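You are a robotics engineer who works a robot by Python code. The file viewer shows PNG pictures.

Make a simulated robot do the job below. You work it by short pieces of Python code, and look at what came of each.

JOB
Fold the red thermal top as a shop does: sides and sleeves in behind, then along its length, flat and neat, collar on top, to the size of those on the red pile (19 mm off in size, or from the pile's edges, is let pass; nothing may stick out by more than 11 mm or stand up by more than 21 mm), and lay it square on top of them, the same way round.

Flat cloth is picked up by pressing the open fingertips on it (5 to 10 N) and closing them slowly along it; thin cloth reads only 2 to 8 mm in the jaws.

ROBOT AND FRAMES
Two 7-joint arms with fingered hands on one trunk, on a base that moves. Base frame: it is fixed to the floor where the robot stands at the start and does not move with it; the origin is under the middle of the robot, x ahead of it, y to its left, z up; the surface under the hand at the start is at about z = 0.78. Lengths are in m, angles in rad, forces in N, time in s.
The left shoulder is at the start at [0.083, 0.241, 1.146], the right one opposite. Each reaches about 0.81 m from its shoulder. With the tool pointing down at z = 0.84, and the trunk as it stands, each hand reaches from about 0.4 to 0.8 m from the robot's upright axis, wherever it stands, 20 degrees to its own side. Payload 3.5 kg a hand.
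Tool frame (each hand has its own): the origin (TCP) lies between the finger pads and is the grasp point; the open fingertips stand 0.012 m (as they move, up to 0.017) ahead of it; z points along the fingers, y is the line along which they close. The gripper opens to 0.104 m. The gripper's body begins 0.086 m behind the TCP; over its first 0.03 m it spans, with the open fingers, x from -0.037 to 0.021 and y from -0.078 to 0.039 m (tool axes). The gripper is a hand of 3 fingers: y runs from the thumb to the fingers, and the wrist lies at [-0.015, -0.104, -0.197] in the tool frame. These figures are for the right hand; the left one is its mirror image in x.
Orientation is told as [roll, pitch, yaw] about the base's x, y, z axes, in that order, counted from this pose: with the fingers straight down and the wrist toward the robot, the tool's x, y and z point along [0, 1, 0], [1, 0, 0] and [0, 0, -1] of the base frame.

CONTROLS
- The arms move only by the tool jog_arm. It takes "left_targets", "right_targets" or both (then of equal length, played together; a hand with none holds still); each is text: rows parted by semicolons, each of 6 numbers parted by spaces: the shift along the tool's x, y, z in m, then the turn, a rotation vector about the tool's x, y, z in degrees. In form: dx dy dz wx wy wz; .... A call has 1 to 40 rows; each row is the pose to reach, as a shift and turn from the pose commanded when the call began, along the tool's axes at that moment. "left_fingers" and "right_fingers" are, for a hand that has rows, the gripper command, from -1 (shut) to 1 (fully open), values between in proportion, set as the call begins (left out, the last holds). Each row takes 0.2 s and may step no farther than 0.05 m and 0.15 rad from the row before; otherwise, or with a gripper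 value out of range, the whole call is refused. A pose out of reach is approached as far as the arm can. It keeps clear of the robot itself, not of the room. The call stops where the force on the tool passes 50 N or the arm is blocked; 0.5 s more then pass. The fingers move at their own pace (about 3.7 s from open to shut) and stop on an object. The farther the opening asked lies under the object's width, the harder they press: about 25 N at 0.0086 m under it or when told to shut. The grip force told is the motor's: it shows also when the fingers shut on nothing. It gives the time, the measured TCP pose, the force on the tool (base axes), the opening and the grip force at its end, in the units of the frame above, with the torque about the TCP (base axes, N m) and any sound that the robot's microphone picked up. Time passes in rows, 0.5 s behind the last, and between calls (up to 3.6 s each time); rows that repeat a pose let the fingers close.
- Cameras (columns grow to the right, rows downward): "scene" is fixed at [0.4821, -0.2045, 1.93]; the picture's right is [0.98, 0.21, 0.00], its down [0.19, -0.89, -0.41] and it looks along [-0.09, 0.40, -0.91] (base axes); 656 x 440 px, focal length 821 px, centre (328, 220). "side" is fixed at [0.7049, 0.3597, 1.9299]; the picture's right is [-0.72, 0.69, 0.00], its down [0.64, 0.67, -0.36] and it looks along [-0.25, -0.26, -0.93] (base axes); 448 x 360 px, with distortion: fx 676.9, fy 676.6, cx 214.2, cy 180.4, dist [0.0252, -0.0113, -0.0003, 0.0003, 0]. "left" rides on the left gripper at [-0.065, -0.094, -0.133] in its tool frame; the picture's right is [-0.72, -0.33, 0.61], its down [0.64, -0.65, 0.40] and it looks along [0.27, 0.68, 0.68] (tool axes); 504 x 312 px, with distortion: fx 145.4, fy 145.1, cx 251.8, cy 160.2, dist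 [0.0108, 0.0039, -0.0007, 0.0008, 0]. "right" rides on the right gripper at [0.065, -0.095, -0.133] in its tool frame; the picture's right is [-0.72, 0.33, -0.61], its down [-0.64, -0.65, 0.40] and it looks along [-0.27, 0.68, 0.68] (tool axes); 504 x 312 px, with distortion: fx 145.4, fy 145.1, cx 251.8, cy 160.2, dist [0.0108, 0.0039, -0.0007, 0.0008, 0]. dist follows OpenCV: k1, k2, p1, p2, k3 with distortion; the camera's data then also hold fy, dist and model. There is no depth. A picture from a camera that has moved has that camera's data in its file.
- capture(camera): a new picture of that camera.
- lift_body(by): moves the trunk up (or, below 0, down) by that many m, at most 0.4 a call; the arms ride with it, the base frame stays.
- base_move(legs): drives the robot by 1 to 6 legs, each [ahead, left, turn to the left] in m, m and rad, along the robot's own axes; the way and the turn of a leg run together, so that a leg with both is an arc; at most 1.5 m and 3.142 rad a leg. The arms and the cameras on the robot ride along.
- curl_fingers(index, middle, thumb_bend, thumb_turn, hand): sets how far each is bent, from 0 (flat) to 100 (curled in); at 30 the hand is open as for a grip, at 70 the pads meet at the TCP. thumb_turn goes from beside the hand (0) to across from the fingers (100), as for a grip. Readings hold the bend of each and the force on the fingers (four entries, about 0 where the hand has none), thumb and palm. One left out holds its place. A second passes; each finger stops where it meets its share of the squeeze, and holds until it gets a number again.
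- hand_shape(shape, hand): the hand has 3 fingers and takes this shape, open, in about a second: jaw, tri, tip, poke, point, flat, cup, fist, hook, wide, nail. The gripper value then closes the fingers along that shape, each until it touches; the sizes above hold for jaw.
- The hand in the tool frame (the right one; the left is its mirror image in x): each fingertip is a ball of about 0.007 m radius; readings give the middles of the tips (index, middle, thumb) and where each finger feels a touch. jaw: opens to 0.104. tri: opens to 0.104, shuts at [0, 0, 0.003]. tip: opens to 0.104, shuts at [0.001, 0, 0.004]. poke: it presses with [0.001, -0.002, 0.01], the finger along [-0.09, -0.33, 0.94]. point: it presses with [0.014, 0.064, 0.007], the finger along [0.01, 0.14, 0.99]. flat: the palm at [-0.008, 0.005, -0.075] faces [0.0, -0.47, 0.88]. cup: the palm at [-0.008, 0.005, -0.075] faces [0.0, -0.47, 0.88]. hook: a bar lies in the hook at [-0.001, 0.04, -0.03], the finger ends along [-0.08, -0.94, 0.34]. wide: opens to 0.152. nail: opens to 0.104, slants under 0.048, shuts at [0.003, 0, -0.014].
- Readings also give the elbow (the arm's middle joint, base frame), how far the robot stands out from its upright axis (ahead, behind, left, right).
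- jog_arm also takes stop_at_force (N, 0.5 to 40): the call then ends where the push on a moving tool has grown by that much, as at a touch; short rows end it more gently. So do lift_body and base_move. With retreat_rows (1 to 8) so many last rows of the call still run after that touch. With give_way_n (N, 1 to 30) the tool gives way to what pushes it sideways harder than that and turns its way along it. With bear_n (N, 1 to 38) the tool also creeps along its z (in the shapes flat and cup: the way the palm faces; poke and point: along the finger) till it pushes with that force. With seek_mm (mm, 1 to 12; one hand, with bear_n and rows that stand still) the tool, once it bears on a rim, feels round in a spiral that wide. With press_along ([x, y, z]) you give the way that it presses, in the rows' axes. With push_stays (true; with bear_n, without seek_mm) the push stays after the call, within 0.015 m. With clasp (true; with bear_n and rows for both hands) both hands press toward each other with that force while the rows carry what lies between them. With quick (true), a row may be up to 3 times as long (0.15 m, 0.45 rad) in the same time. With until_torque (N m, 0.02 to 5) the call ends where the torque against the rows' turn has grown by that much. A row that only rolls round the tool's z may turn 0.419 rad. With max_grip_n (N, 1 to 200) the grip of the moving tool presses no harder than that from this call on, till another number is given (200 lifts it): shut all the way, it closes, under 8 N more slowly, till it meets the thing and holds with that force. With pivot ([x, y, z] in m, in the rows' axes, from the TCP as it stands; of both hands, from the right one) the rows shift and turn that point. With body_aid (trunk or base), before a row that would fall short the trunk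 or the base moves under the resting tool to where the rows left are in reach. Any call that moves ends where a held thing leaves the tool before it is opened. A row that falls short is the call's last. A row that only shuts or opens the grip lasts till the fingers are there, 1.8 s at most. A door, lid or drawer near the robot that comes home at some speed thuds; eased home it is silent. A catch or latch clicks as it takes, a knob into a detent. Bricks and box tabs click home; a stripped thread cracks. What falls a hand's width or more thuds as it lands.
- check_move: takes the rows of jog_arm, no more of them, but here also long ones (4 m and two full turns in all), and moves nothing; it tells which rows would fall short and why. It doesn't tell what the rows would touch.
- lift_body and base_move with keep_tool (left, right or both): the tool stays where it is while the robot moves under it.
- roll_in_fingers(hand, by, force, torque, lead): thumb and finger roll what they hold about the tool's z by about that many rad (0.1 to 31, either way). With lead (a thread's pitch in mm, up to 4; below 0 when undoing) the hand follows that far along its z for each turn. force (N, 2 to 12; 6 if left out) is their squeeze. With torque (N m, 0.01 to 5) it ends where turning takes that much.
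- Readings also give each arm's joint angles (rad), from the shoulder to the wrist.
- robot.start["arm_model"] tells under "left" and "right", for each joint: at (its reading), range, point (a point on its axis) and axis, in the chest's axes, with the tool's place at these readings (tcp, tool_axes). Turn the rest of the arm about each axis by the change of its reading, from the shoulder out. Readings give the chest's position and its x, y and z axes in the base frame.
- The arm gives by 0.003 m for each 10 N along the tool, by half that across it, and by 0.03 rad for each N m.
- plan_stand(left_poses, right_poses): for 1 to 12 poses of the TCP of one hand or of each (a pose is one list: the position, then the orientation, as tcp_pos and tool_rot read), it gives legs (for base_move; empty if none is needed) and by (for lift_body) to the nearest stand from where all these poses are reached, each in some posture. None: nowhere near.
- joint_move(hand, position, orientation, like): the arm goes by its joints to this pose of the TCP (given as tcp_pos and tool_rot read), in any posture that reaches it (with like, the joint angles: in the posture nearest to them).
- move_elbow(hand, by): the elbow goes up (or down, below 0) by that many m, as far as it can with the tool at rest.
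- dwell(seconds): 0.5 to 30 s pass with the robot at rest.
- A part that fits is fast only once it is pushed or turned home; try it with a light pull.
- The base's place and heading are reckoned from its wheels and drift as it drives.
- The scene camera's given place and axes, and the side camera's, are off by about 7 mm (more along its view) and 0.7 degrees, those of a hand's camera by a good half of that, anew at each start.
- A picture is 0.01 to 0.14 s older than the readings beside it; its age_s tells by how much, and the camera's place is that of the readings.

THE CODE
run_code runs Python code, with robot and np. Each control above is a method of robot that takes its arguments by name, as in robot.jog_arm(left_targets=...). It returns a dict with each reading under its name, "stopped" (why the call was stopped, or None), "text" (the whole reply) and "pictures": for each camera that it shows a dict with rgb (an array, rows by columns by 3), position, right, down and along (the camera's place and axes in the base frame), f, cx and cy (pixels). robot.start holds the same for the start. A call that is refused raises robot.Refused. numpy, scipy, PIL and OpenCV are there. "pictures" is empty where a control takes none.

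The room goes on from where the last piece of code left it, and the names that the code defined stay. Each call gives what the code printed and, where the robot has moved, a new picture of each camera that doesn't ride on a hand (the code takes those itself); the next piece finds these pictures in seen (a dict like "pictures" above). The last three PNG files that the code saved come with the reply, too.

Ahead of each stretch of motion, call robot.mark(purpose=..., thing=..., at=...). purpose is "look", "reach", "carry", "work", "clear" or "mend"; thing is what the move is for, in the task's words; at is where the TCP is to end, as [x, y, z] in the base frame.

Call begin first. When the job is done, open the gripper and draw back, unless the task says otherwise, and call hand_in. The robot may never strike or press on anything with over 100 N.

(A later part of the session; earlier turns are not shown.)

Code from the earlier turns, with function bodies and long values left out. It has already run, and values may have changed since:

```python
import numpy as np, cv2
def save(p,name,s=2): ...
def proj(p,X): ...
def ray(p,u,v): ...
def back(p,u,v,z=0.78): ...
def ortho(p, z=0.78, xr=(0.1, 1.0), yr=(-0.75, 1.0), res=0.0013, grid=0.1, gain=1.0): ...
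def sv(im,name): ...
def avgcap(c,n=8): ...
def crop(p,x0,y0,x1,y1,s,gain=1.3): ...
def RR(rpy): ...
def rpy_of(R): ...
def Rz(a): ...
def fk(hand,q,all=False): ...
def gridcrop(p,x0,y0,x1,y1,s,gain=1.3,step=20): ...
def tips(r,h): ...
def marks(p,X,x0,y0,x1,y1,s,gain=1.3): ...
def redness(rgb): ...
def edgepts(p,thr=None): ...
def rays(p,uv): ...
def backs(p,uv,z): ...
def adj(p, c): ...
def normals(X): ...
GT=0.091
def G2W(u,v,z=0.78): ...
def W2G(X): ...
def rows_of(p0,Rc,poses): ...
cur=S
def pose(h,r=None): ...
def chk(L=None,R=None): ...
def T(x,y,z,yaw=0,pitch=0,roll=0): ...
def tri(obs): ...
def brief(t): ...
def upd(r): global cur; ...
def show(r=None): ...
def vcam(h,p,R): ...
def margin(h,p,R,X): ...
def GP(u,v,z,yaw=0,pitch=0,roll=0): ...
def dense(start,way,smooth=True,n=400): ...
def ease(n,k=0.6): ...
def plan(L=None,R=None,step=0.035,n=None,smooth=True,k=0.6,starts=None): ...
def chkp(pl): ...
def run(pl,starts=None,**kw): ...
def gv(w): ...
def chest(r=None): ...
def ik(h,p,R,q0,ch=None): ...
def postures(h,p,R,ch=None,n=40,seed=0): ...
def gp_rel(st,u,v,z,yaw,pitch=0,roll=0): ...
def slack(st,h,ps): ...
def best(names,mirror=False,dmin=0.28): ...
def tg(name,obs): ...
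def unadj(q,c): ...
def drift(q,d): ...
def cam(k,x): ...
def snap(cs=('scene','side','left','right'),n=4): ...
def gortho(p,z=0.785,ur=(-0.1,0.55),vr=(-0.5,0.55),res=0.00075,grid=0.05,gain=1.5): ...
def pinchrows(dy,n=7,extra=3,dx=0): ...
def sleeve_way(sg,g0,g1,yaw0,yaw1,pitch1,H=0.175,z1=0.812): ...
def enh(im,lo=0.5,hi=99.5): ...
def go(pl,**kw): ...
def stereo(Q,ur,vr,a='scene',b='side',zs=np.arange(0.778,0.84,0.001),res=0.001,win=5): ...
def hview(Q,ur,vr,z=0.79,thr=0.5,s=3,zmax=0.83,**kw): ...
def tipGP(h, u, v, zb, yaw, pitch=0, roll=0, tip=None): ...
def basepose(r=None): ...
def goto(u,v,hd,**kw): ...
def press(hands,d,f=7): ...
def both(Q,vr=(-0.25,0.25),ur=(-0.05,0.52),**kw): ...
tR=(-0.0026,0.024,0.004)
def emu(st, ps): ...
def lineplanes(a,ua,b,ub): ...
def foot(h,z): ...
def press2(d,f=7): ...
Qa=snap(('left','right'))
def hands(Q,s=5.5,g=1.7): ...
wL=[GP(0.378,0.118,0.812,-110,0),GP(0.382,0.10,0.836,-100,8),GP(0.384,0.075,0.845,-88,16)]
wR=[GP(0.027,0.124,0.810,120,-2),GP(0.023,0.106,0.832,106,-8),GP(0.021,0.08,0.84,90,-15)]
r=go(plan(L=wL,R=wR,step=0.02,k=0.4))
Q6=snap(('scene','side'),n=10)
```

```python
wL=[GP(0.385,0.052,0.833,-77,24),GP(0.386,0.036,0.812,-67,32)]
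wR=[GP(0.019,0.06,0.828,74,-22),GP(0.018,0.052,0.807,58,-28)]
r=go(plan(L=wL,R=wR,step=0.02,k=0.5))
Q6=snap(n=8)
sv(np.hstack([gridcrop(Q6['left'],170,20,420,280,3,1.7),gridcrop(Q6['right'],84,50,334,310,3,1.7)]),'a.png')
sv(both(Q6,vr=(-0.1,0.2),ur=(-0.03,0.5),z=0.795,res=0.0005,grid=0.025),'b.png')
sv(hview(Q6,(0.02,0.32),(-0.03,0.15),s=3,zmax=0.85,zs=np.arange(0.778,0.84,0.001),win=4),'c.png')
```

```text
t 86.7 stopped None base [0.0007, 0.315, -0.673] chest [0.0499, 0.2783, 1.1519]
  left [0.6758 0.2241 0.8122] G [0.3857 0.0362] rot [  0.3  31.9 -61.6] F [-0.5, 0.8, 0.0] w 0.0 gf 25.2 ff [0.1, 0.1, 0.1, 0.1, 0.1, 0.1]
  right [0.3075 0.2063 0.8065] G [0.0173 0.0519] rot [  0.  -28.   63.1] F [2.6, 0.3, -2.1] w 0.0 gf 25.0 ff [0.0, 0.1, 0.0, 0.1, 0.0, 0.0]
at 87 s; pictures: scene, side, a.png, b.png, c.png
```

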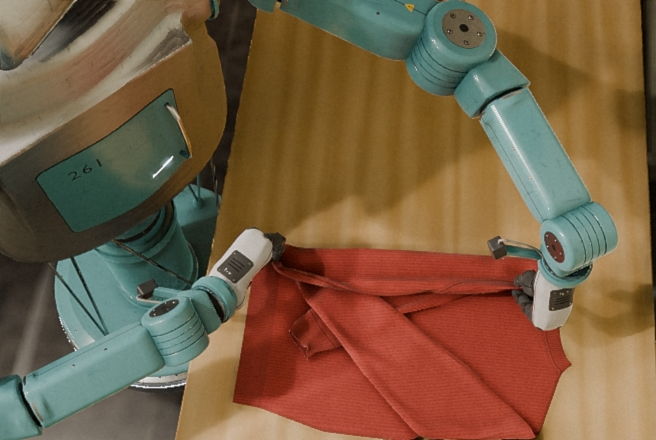

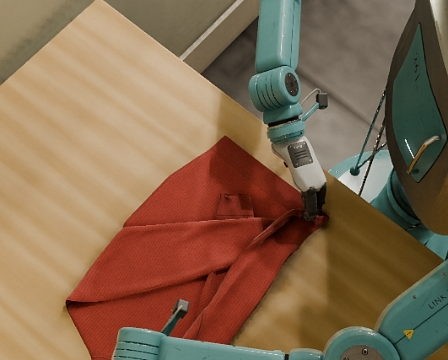

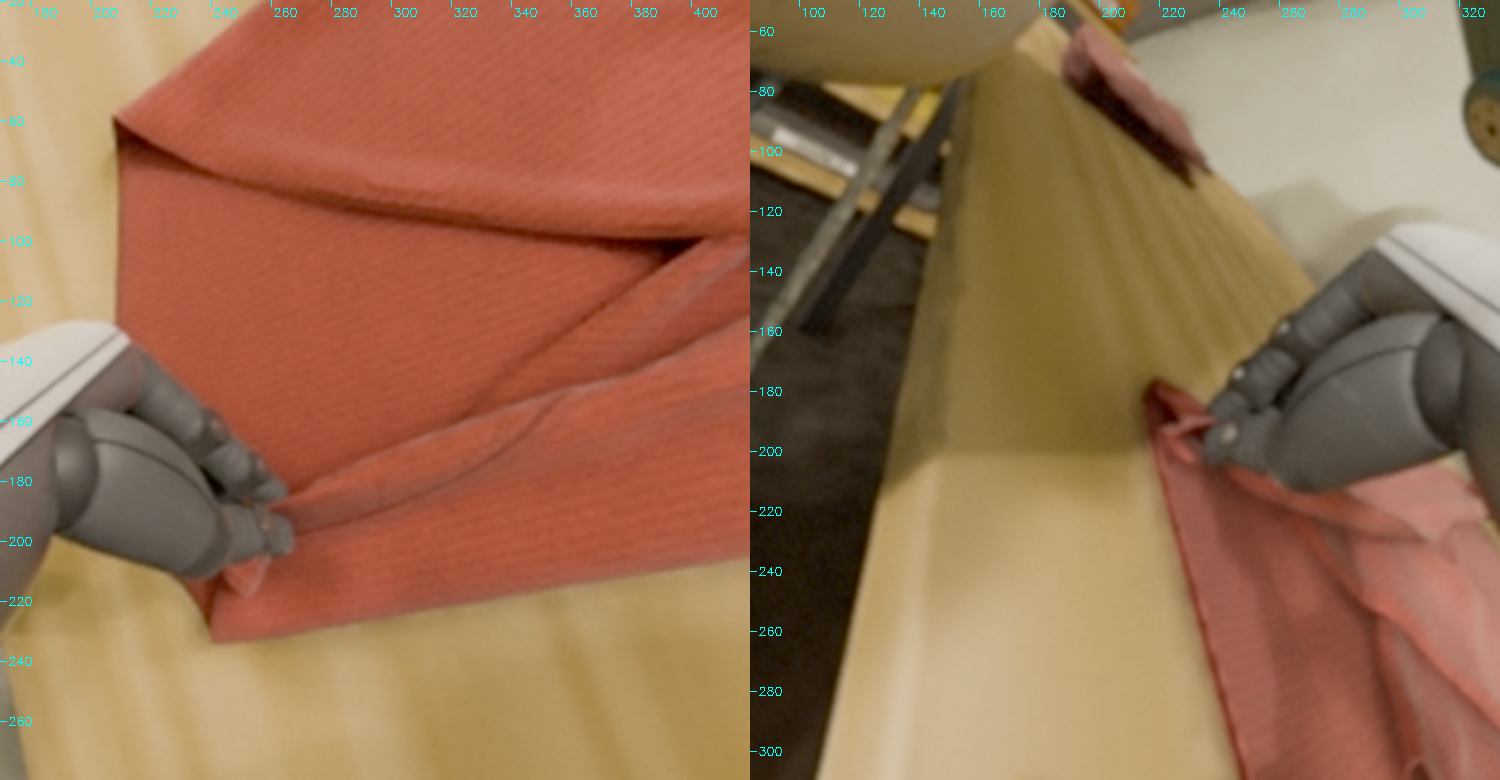

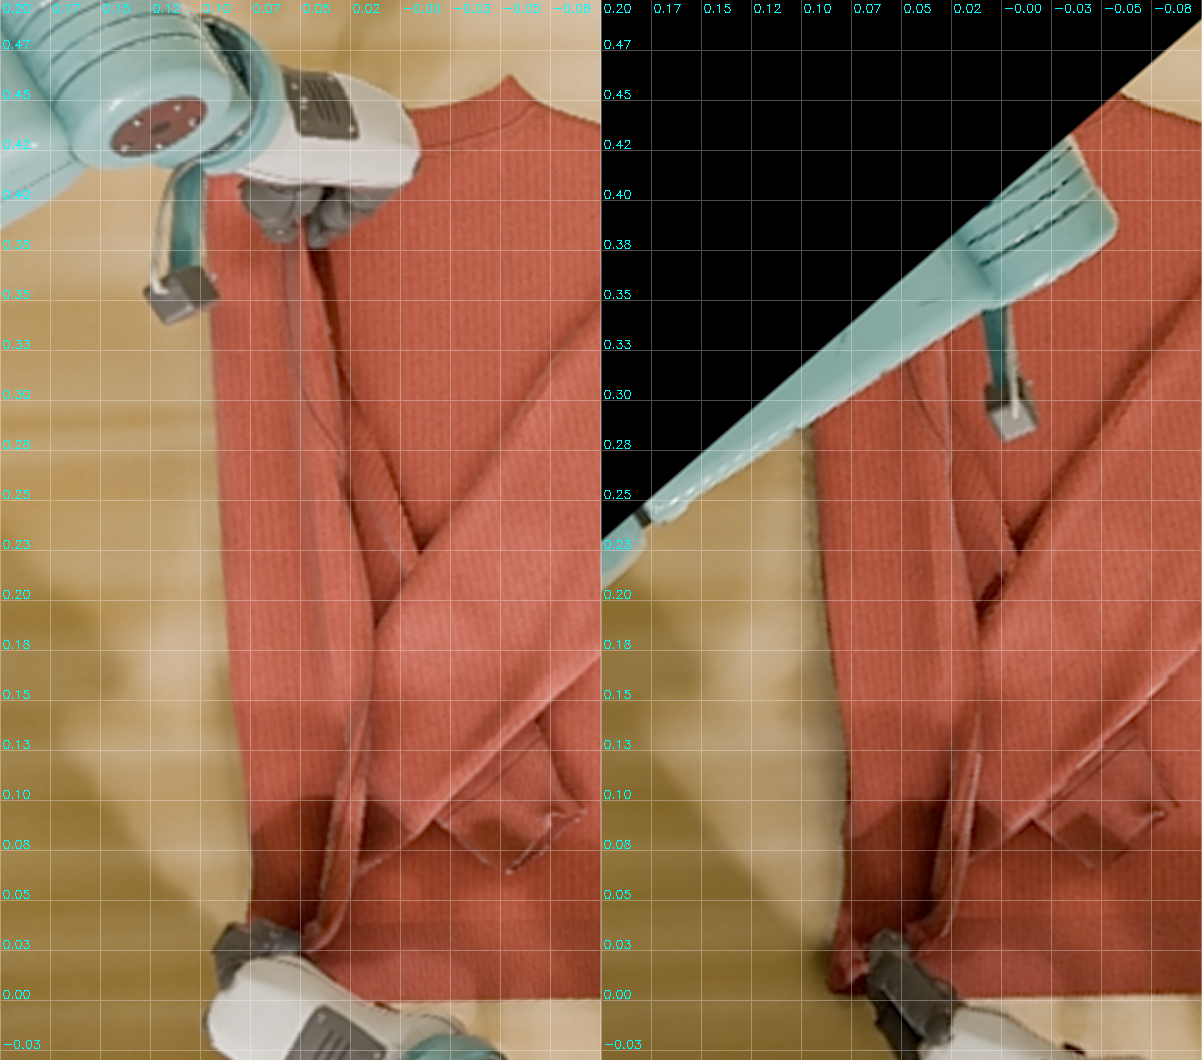

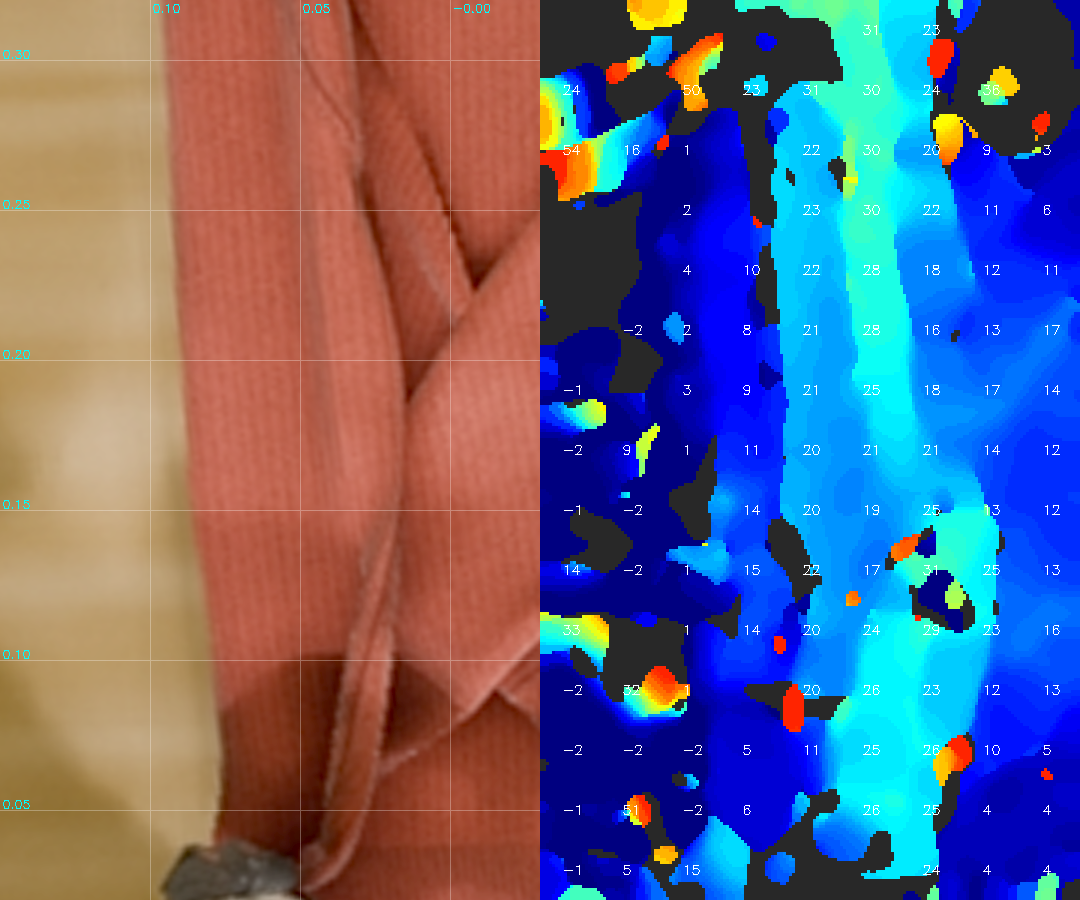

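```python
wL=[GP(0.384,0.036,0.812,-67,32),GP(0.382,0.036,0.809,-67,34)]
wR=[GP(0.020,0.074,0.818,60,-24),GP(0.024,0.078,0.803,58,-28)]
r=go(plan(L=wL,R=wR,n=5,k=0.5))
Q6=snap(n=8)
sv(np.hstack([gridcrop(Q6['left'],170,20,420,280,3,1.7),gridcrop(Q6['right'],84,50,334,310,3,1.7)]),'a.png')
sv(both(Q6,vr=(-0.1,0.2),ur=(-0.03,0.5),z=0.792,res=0.0005,grid=0.025),'b.png')
```

```text
t 88.3 stopped None base [0.0006, 0.315, -0.673] chest [0.0499, 0.2785, 1.152]
  left [0.6724 0.2241 0.8086] G [0.3823 0.0365] rot [ -0.2  33.9 -61.9] F [-0.2, 0.8, -0.2] w 0.0 gf 25.3 ff [0.1, 0.1, 0.0, 0.1, 0.1, 0.0]
  right [0.3128 0.2327 0.803 ] G [0.025  0.0778] rot [  0. -28.  63.] F [0.6, -0.4, -1.7] w 0.0 gf 24.7 ff [0.0, 0.0, 0.0, 0.1, 0.0, 0.0]
at 88 s; pictures: scene, side, a.png, b.png
```

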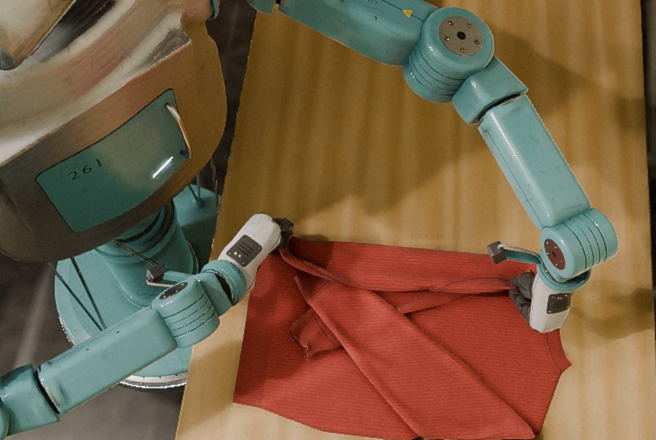

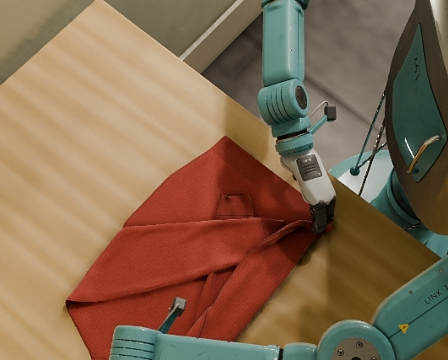

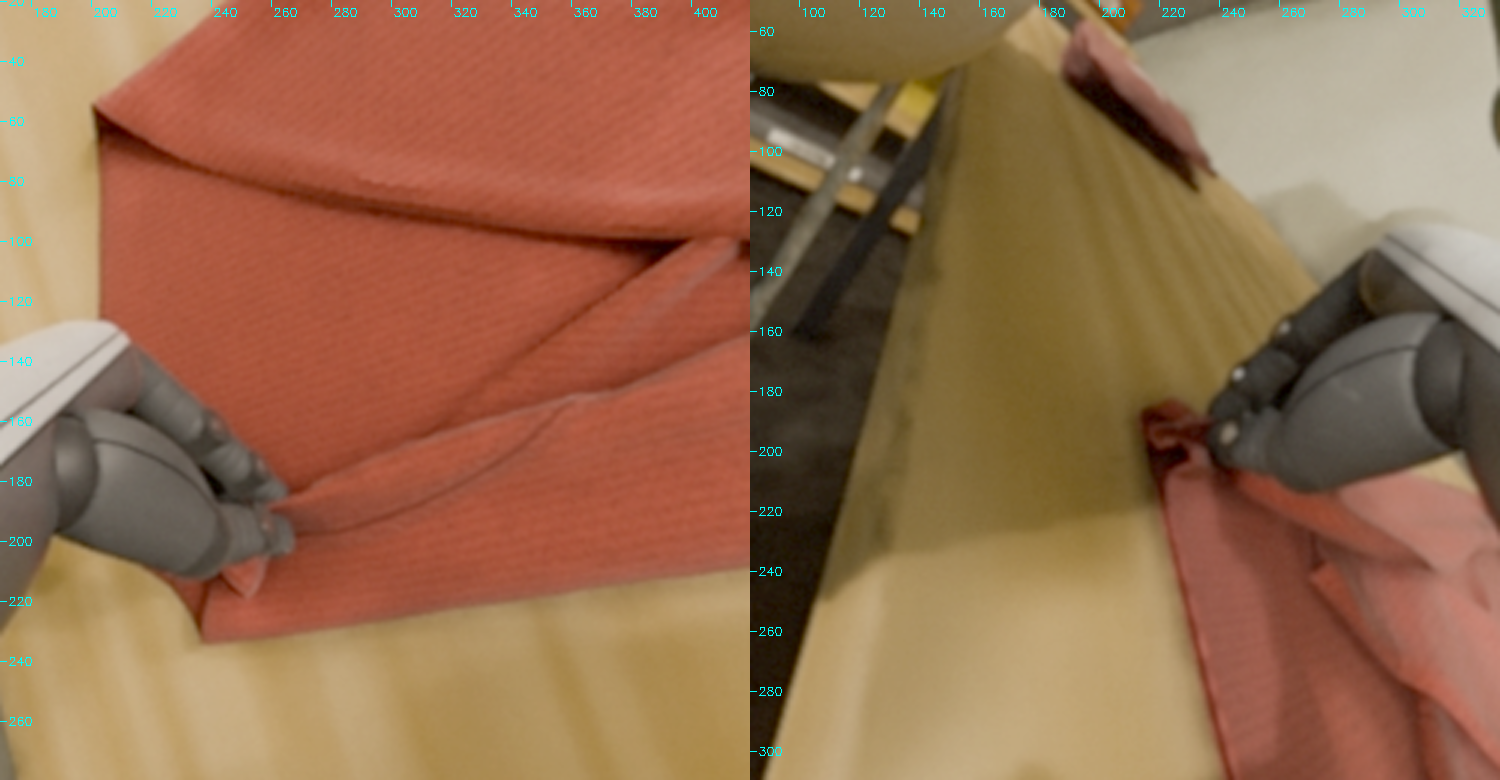

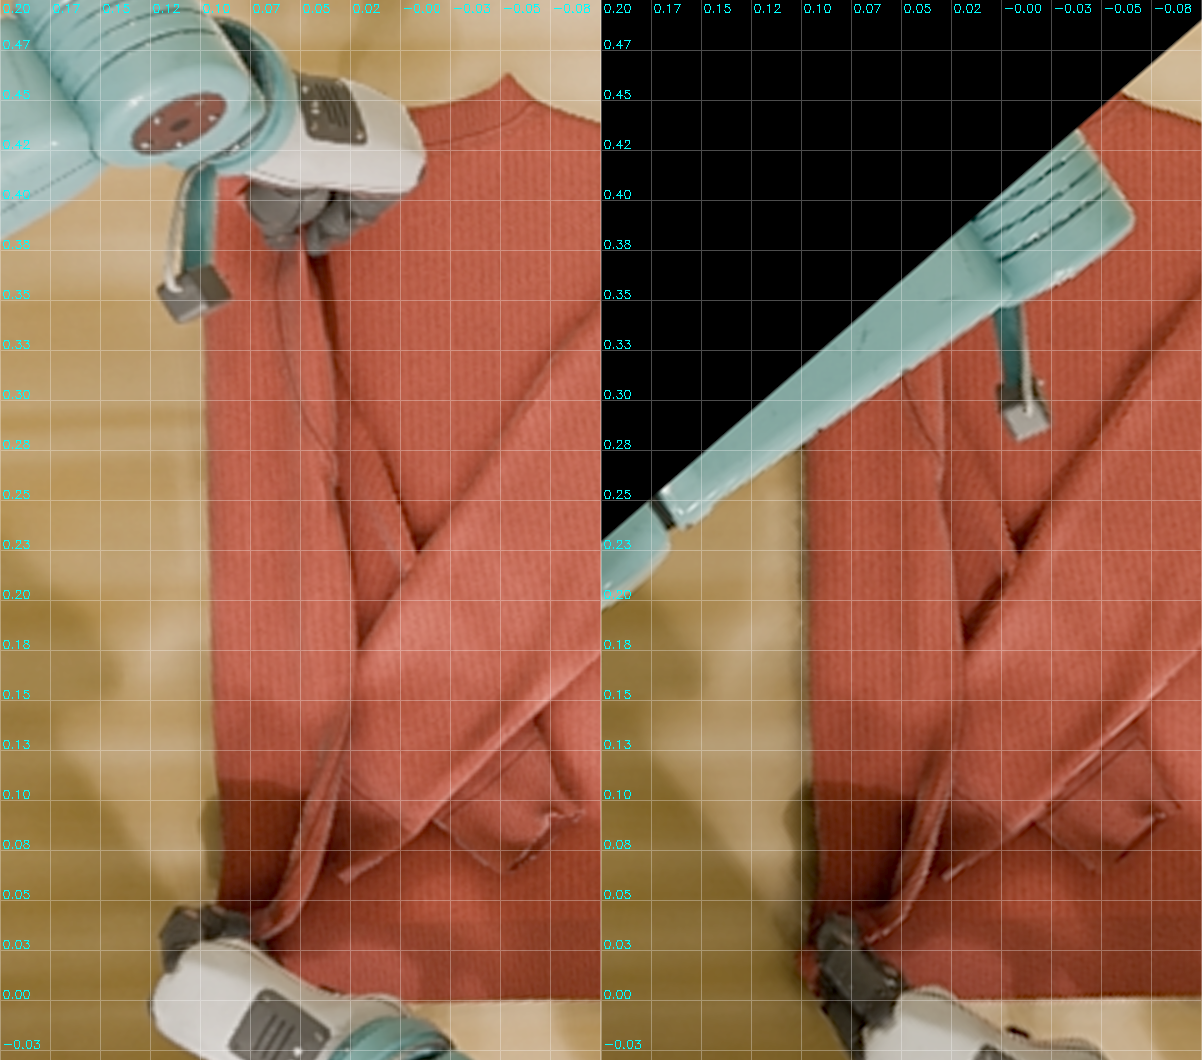

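```python
def lift_off(h,zs,shift=(0,0)):
    p,R=pose(h); s=Rz(GT)@np.r_[shift,0]; n=len(zs)
    return [(p+[0,0,z]+s*max(0,(i-1)/(n-2))**1.5,R) for i,z in enumerate(zs)]
zs=(0.002,0.005,0.009,0.016,0.028,0.044,0.055)
pl={'left':lift_off('left',zs,(0.006,-0.018)),'right':lift_off('right',zs,(-0.006,-0.012))}
robot.mark(purpose='clear',thing='left side of the red thermal top',at=[float(a) for a in pl['left'][-1][0]])
r=go(pl,left_fingers=gv(0.03),right_fingers=gv(0.024))
Q6=snap(n=8)
sv(np.hstack([gridcrop(Q6['left'],200,100,420,310,3.5,1.7),gridcrop(Q6['right'],104,100,324,310,3.5,1.7)]),'a.png')
sv(both(Q6,vr=(-0.1,0.2),ur=(-0.03,0.5),z=0.792,res=0.0005,grid=0.025),'b.png')
sv(gridcrop(Q6['side'],220,180,360,320,8,1.7),'c.png')
```

```text
t 90.1 stopped None base [0.0006, 0.315, -0.673] chest [0.0501, 0.2784, 1.1513]
  left [0.6806 0.2064 0.8644] G [0.3889 0.0181] rot [ -0.2  33.9 -62. ] F [0.2, 0.5, -0.4] w 0.0313 gf 0.0 ff [0.0, 0.0, 0.1, 0.1, 0.1, 0.0]
  right [0.3072 0.2203 0.8577] G [0.0183 0.0659] rot [  0.  -27.9  62.9] F [0.9, 0.2, -2.6] w 0.0239 gf 0.1 ff [0.0, 0.1, 0.0, 0.0, 0.0, 0.1]
at 90 s; pictures: scene, side, a.png, b.png, c.png
```

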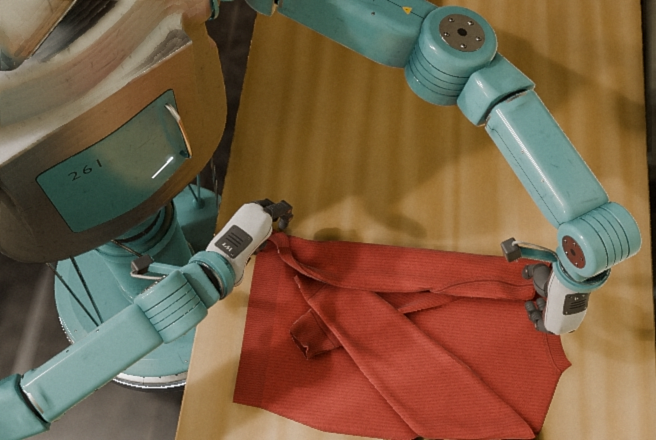

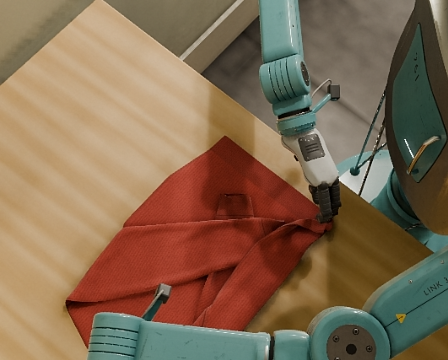

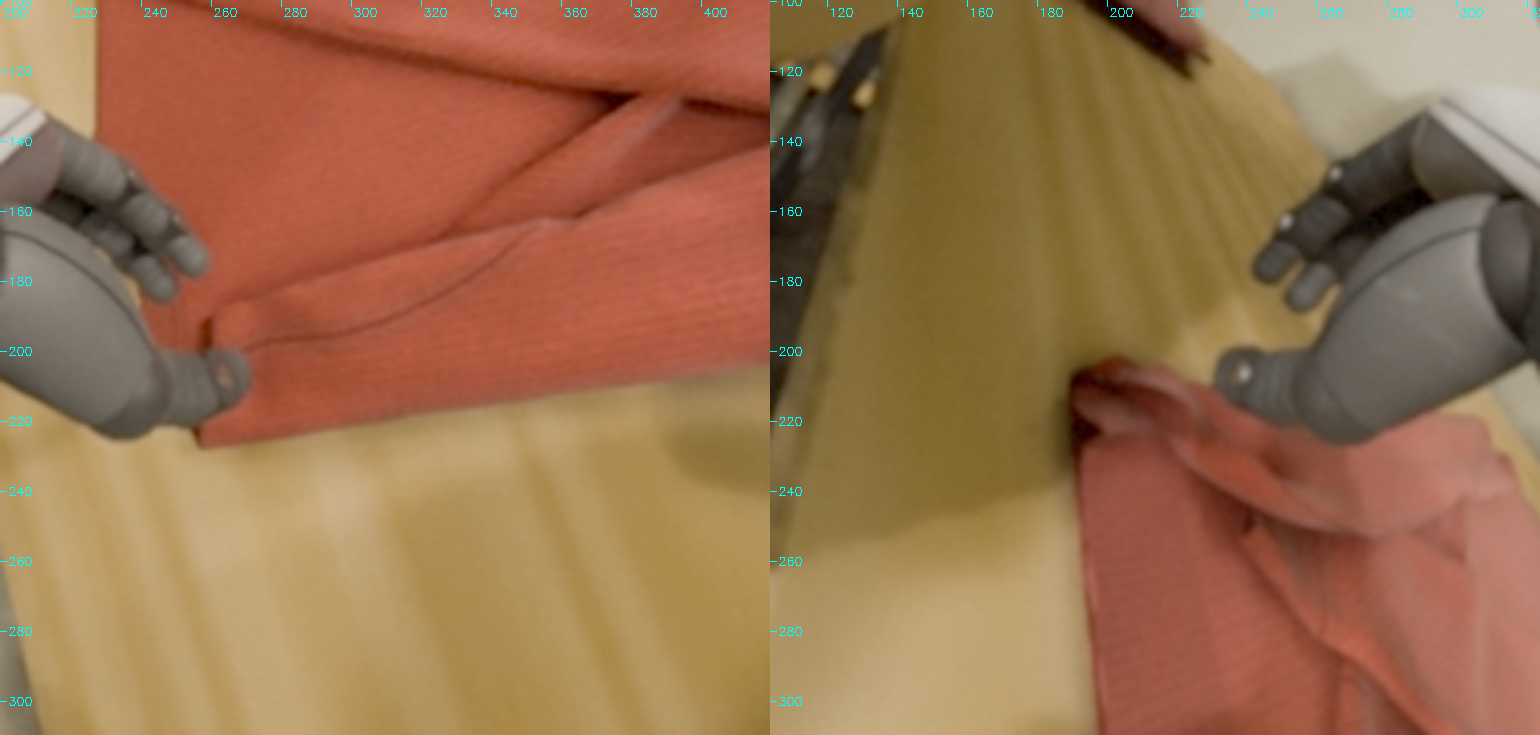

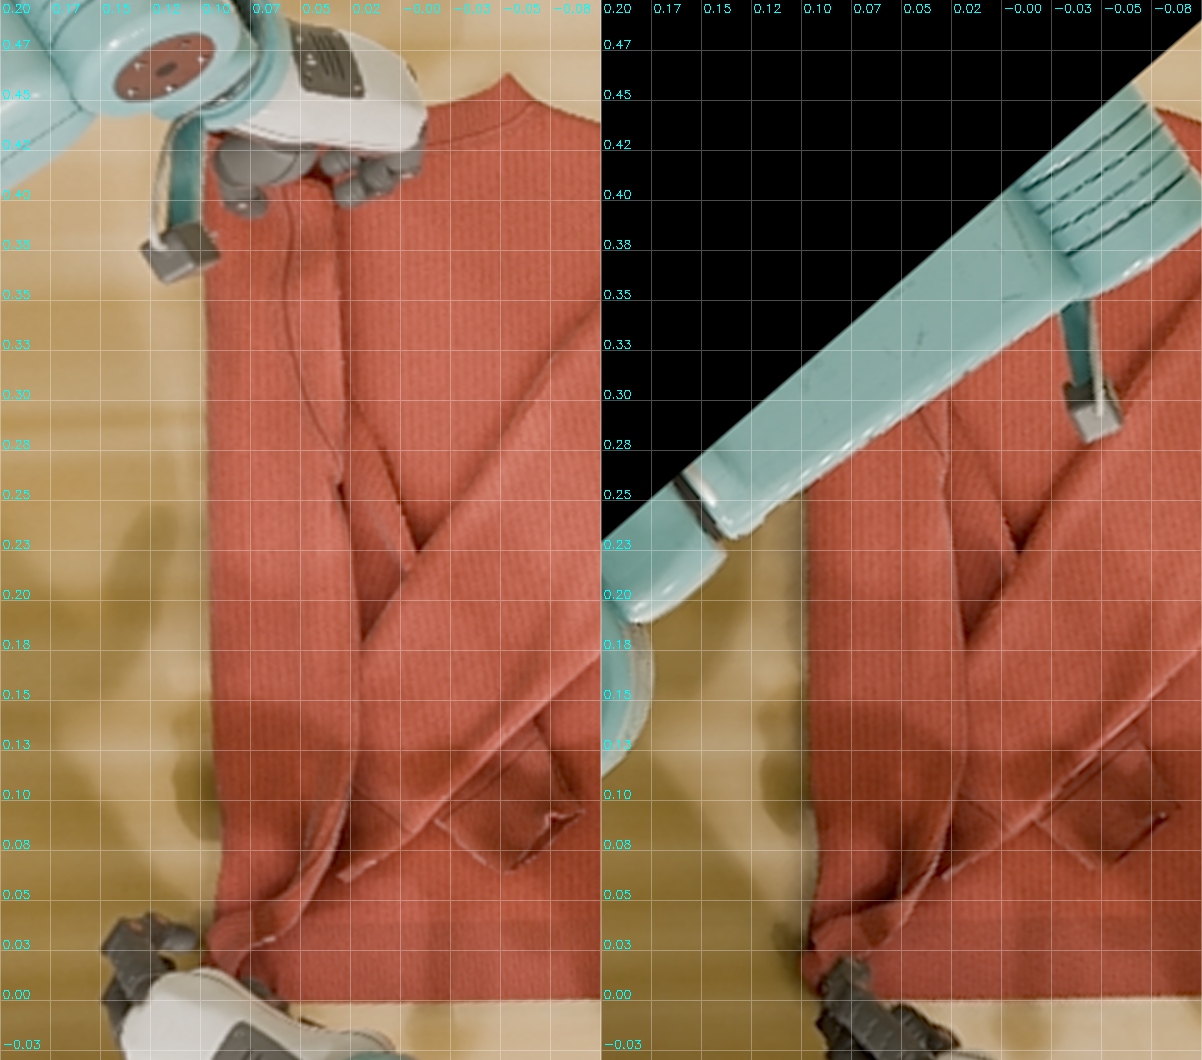

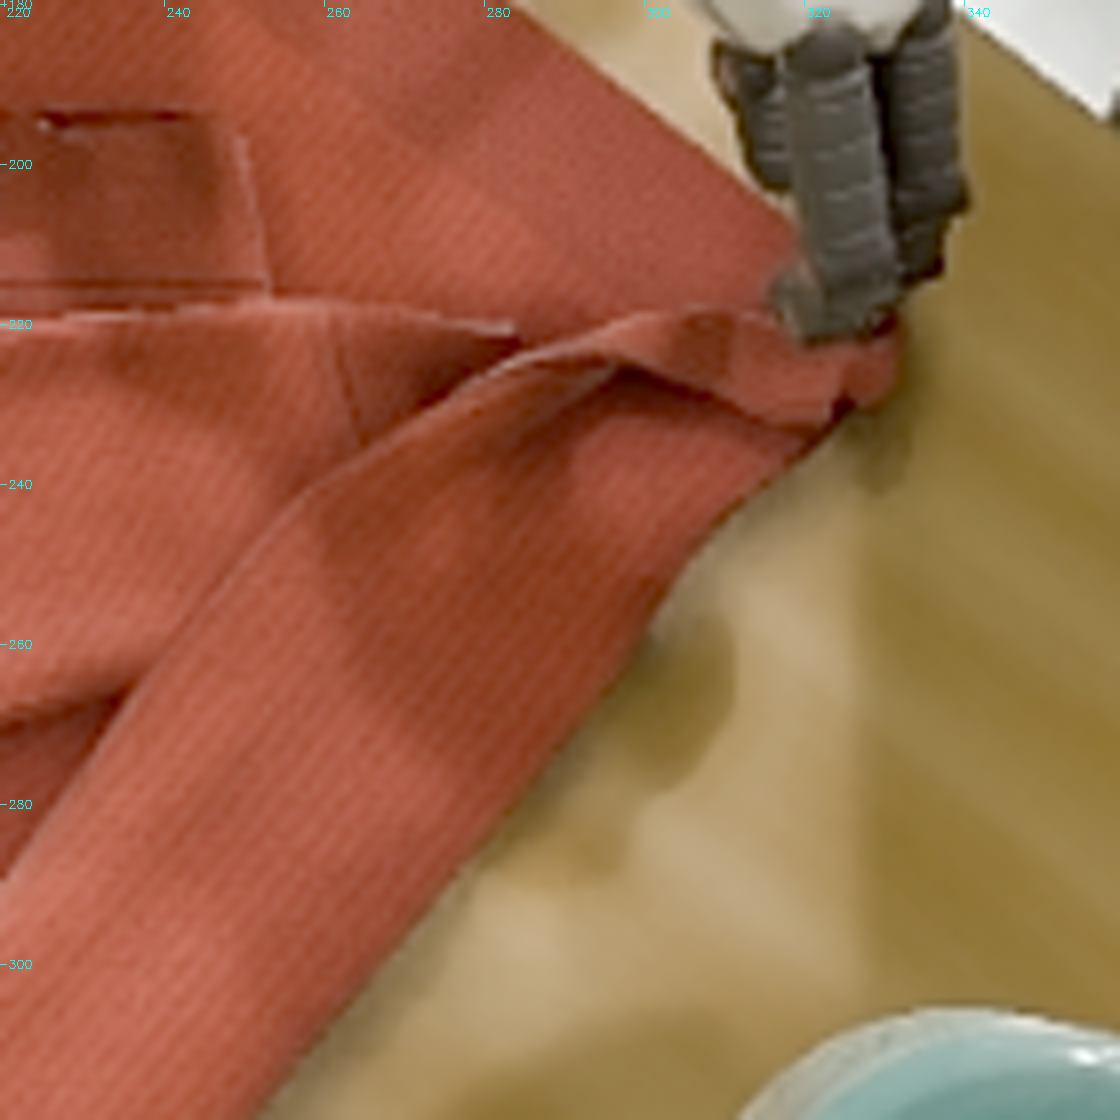

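```python
w1=[tipGP('right',0.06,0.085,0.835,42,10,tip=tR),tipGP('right',0.083,0.078,0.812,32,28,tip=tR),tipGP('right',0.080,0.076,0.7925,30,30,tip=tR)]
w2=[tipGP('right',0.05,0.068,0.7905,30,30,tip=tR),tipGP('right',0.022,0.054,0.7895,32,30,tip=tR),tipGP('right',-0.008,0.038,0.789,32,30,tip=tR),tipGP('right',-0.018,0.03,0.81,34,28,tip=tR),tipGP('right',-0.015,0.0,0.86,42,20,tip=tR)]
a=plan(R=w1,step=0.035,k=0.4)['right']; b=plan(R=w2,step=0.014,k=0.2,starts={'right':w1[-1]})['right']
n=len(a+b); pl={'right':a+b,'left':plan(L=[GP(0.37,0.02,0.90,-65,25),GP(0.33,0.2,0.95,-60,10)],n=n)['left']}; print(n)
robot.mark(purpose='work',thing='left hem corner of the red thermal top (smooth it flat)',at=[float(x) for x in w2[-1][0]])
r=go(pl,right_fingers=gv(0.033))
Q6=snap(n=8)
sv(gridcrop(Q6['right'],104,100,324,310,4.5,1.7),'a.png')
sv(both(Q6,vr=(-0.2,0.15),ur=(-0.03,0.5),z=0.79,res=0.0005,grid=0.025),'b.png')
sv(gridcrop(Q6['side'],220,180,360,320,8,1.7),'c.png')
```

```text
23
t 95.2 stopped None base [0.0006, 0.315, -0.673] chest [0.0502, 0.2783, 1.1512]
  left [0.6048 0.3818 0.9497] G [0.3293 0.1997] rot [ -0.3  10.4 -54.8] F [0.0, 0.0, -0.2] w 0.0313 gf 0.1 ff [0.0, 0.0, 0.0, 0.0, 0.0, 0.0]
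  right [0.2645 0.1377 0.88  ] G [-0.0318 -0.0125] rot [-0.1 19.8 47.5] F [0.6, -0.5, 0.5] w 0.0316 gf 0.0 ff [0.0, 0.0, 0.1, 0.1, 0.0, 0.0]
at 95 s; pictures: scene, side, a.png, b.png, c.png
```

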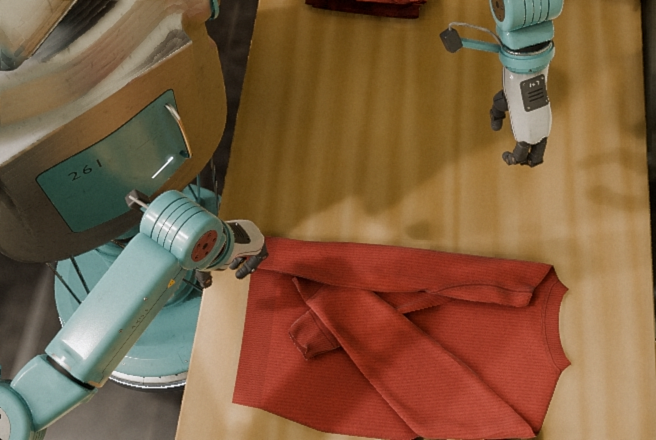

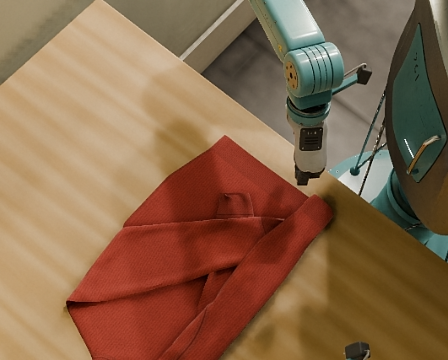

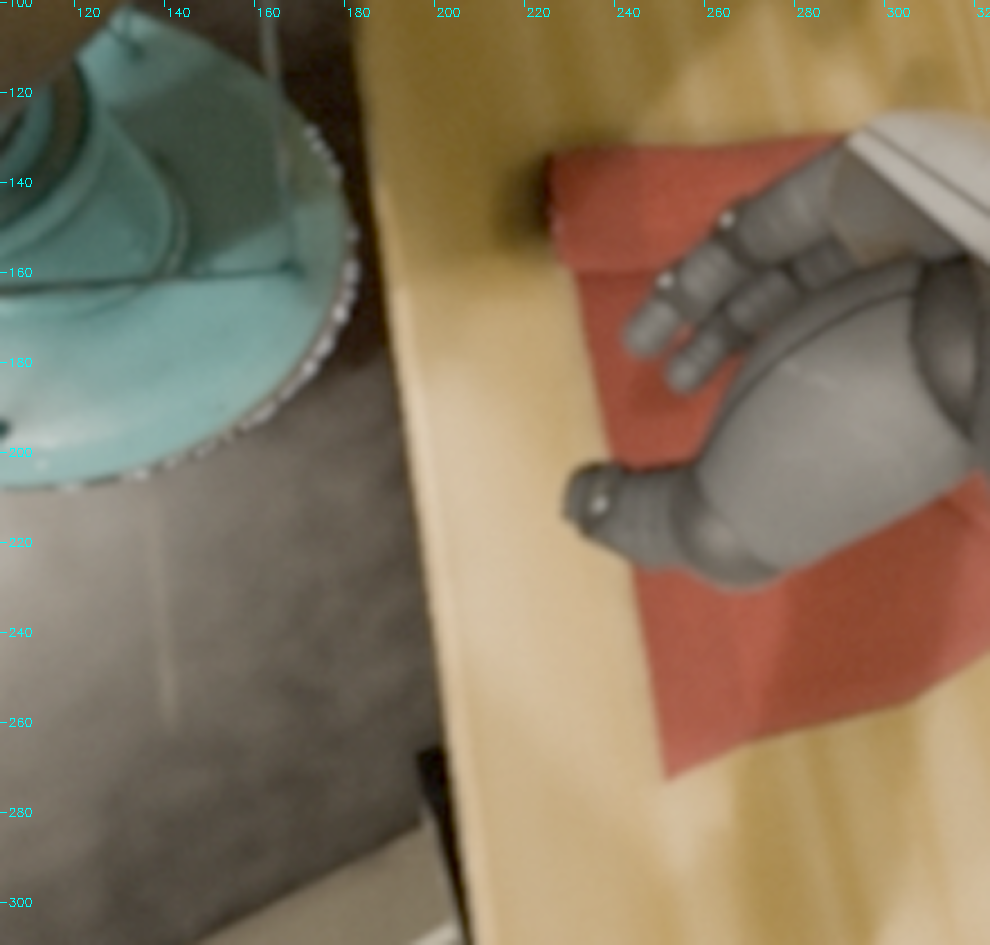

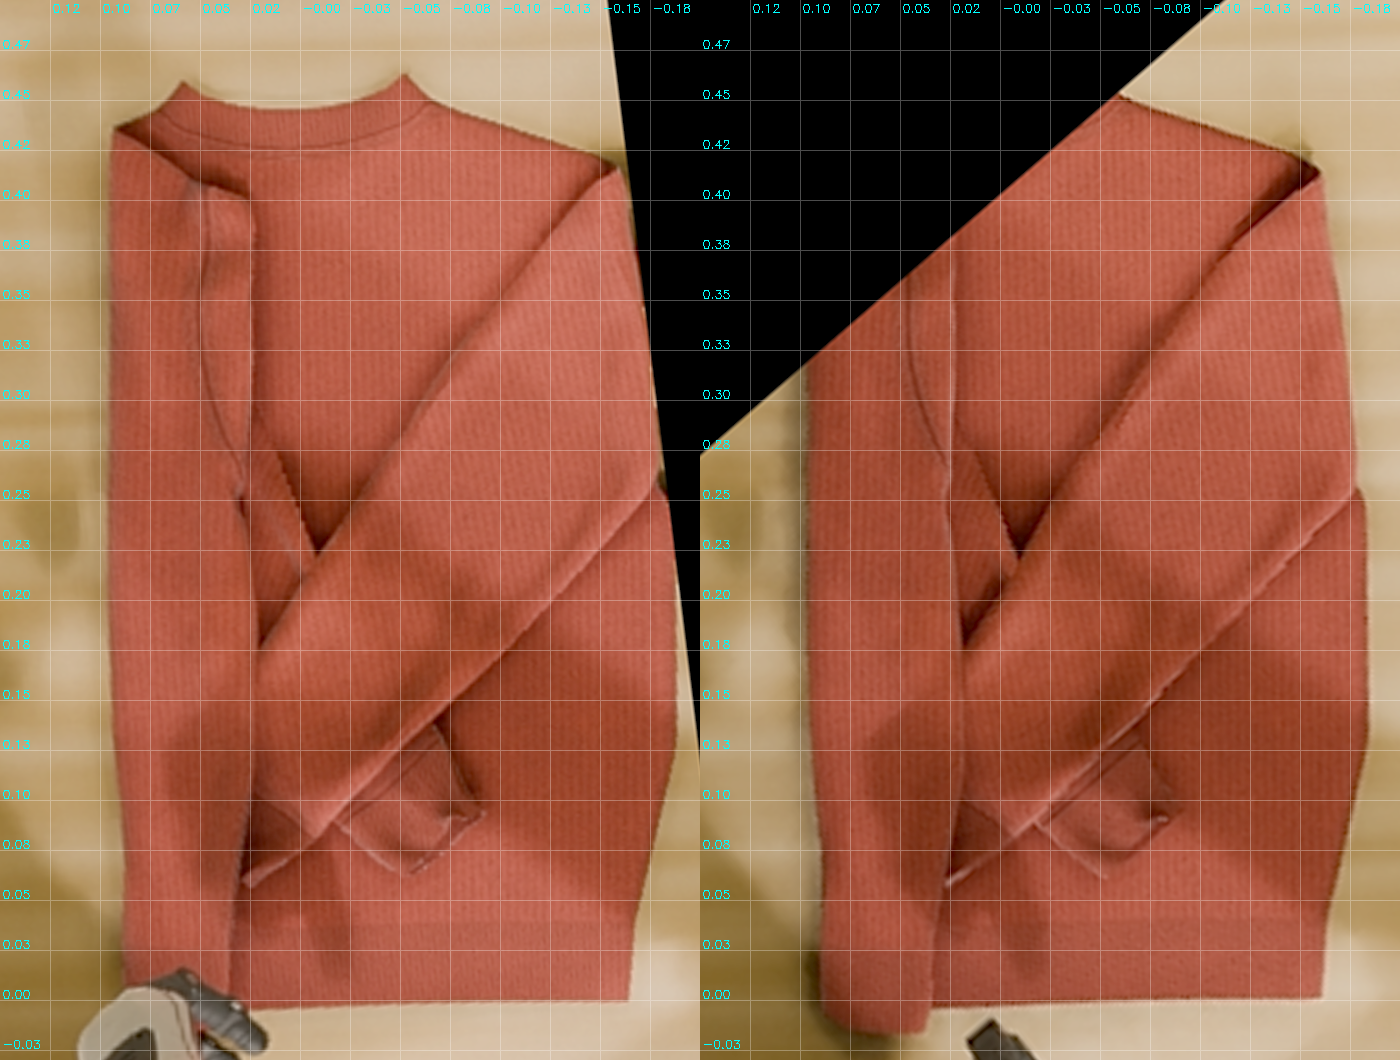

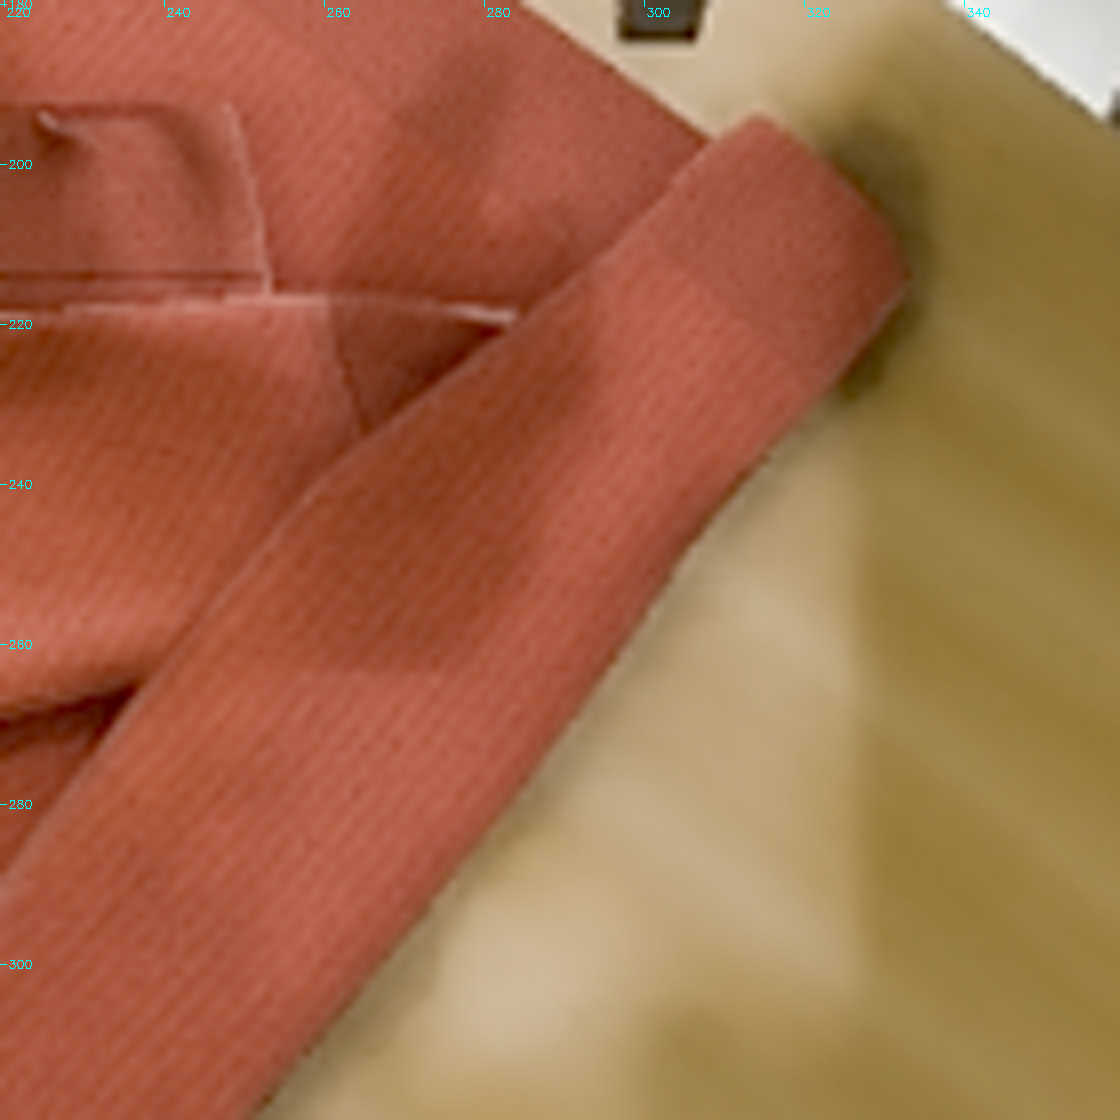

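```python
for uv in [(66.5,302.5)]: print(W2G(back(Q6['side'],*uv,0.79)).round(3))
for st in [(-0.278,0.10,-44),(-0.278,0.12,-44),(-0.278,0.08,-38)]:
    Lw=[(0.379,-0.147,0.86,-70),(0.379,-0.147,0.795,-70,4),(0.378,-0.08,0.845,-90,-15),(0.38,-0.025,0.81,-110,-30)]
    Rw=[(0.022,-0.138,0.86,55),(0.022,-0.138,0.795,55),(0.025,-0.09,0.84,90,15),(0.025,-0.06,0.805,120,28)]
    print(st,[round(slack(st,'left',ps),3) for ps in Lw],[round(slack(st,'right',ps),3) for ps in Rw],brief(chk(L=[emu(st,a) for a in Lw],R=[emu(st,a) for a in Rw])))
```

```text
[ 0.415 -0.157]
(-0.278, 0.1, -44) [np.float64(0.08), np.float64(0.055), np.float64(0.085), np.float64(0.014)] [np.float64(0.134), np.float64(0.154), np.float64(0.108), np.float64(0.024)] every row is in reach
(-0.278, 0.12, -44) [np.float64(0.069), np.float64(0.044), np.float64(0.079), np.float64(0.011)] [np.float64(0.14), np.float64(0.16), np.float64(0.127), np.float64(0.043)] every row is in reach
(-0.278, 0.08, -38) [np.float64(0.067), np.float64(0.043), np.float64(0.072), np.float64(0.001)] [np.float64(0.104), np.float64(0.126), np.float64(0.108), np.float64(0.028)] every row is in reach
at 95 s; pictures: scene, side
```

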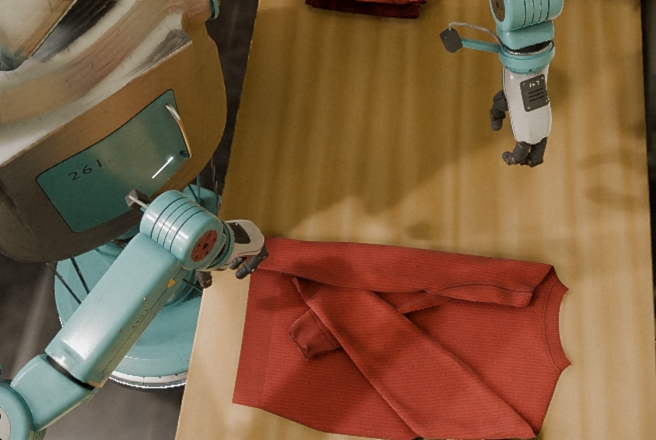

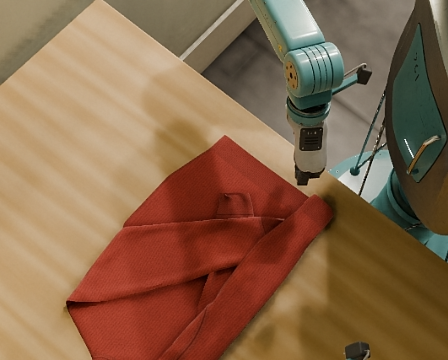

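```python
robot.mark(purpose='reach',thing='right side of the red thermal top',at=[float(x) for x in G2W(0.379,-0.147,0.8)])
r=goto(-0.278,0.11,-44); print(W2G(r['right_elbow']))
gL=GP(0.377,-0.1475,0.812,-72,4); gR=GP(0.0195,-0.1385,0.804,52)
pl=plan(L=[GP(0.365,-0.06,0.89,-68,5),GP(0.376,-0.143,0.84,-72,4),gL],R=[GP(0.012,-0.132,0.84,51,3),gR],step=0.03)
r=go(pl,left_fingers=gv(0.039),right_fingers=gv(0.029)); print(W2G(cur['right_elbow']))
Q6=snap(n=6)
print(W2G(tips(cur,'left')).round(3),tips(cur,'left')[:,2],W2G(tips(cur,'right')).round(3))
sv(np.hstack([marks(Q6['left'],foot('left',0.786),190,130,330,260,5.5,1.5),marks(Q6['right'],foot('right',0.784),174,130,314,260,5.5,1.7)]),'a.png')
sv(marks(Q6['side'],np.vstack([tips(cur,'left'),tips(cur,'right')]),40,100,280,340,5),'b.png')
```

```text
t 96.5 stopped None base [0.007, 0.2349, -0.674] chest [0.058, 0.1976, 1.1512]
  left [0.6134 0.2987 0.9498] G [0.3303 0.1162] rot [  0.1  10.1 -54.9] F [-0.1, 0.4, 0.0] w 0.0313 gf 0.1 ff [0.1, 0.0, 0.0, 0.0, 0.1, 0.1]
  right [0.2718 0.0564 0.8796] G [-0.0319 -0.0941] rot [ 0.  19.8 47.3] F [0.3, -0.6, 0.9] w 0.0316 gf 0.1 ff [0.0, 0.1, 0.0, 0.0, 0.0, 0.1]
base G [-0.278  0.11 ] -44.0
[-0.20762684 -0.34957845]
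t 99.6 stopped None base [0.0071, 0.2345, -0.674] chest [0.0579, 0.1979, 1.1517]
  left [0.6836 0.0407 0.812 ] G [ 0.3768 -0.1471] rot [  0.1   4.2 -67. ] F [0.3, 0.2, 0.3] w 0.0384 gf 0.0 ff [0.0, 0.1, 0.0, 0.0, 0.1, 0.0]
  right [0.3271 0.0167 0.804 ] G [ 0.0196 -0.1387] rot [ 0.   0.2 57. ] F [0.0, -0.3, -0.1] w 0.0298 gf 0.1 ff [0.0, 0.0, 0.1, 0.0, 0.1, 0.0]
[-0.27834929 -0.36421214]
[[ 0.379 -0.174]
 [ 0.395 -0.168]
 [ 0.368 -0.122]] [0.80536028 0.80613609 0.81103971] [[ 0.029 -0.118]
 [ 0.042 -0.129]
 [ 0.006 -0.156]]
at 100 s; pictures: scene, side, a.png, b.png
```

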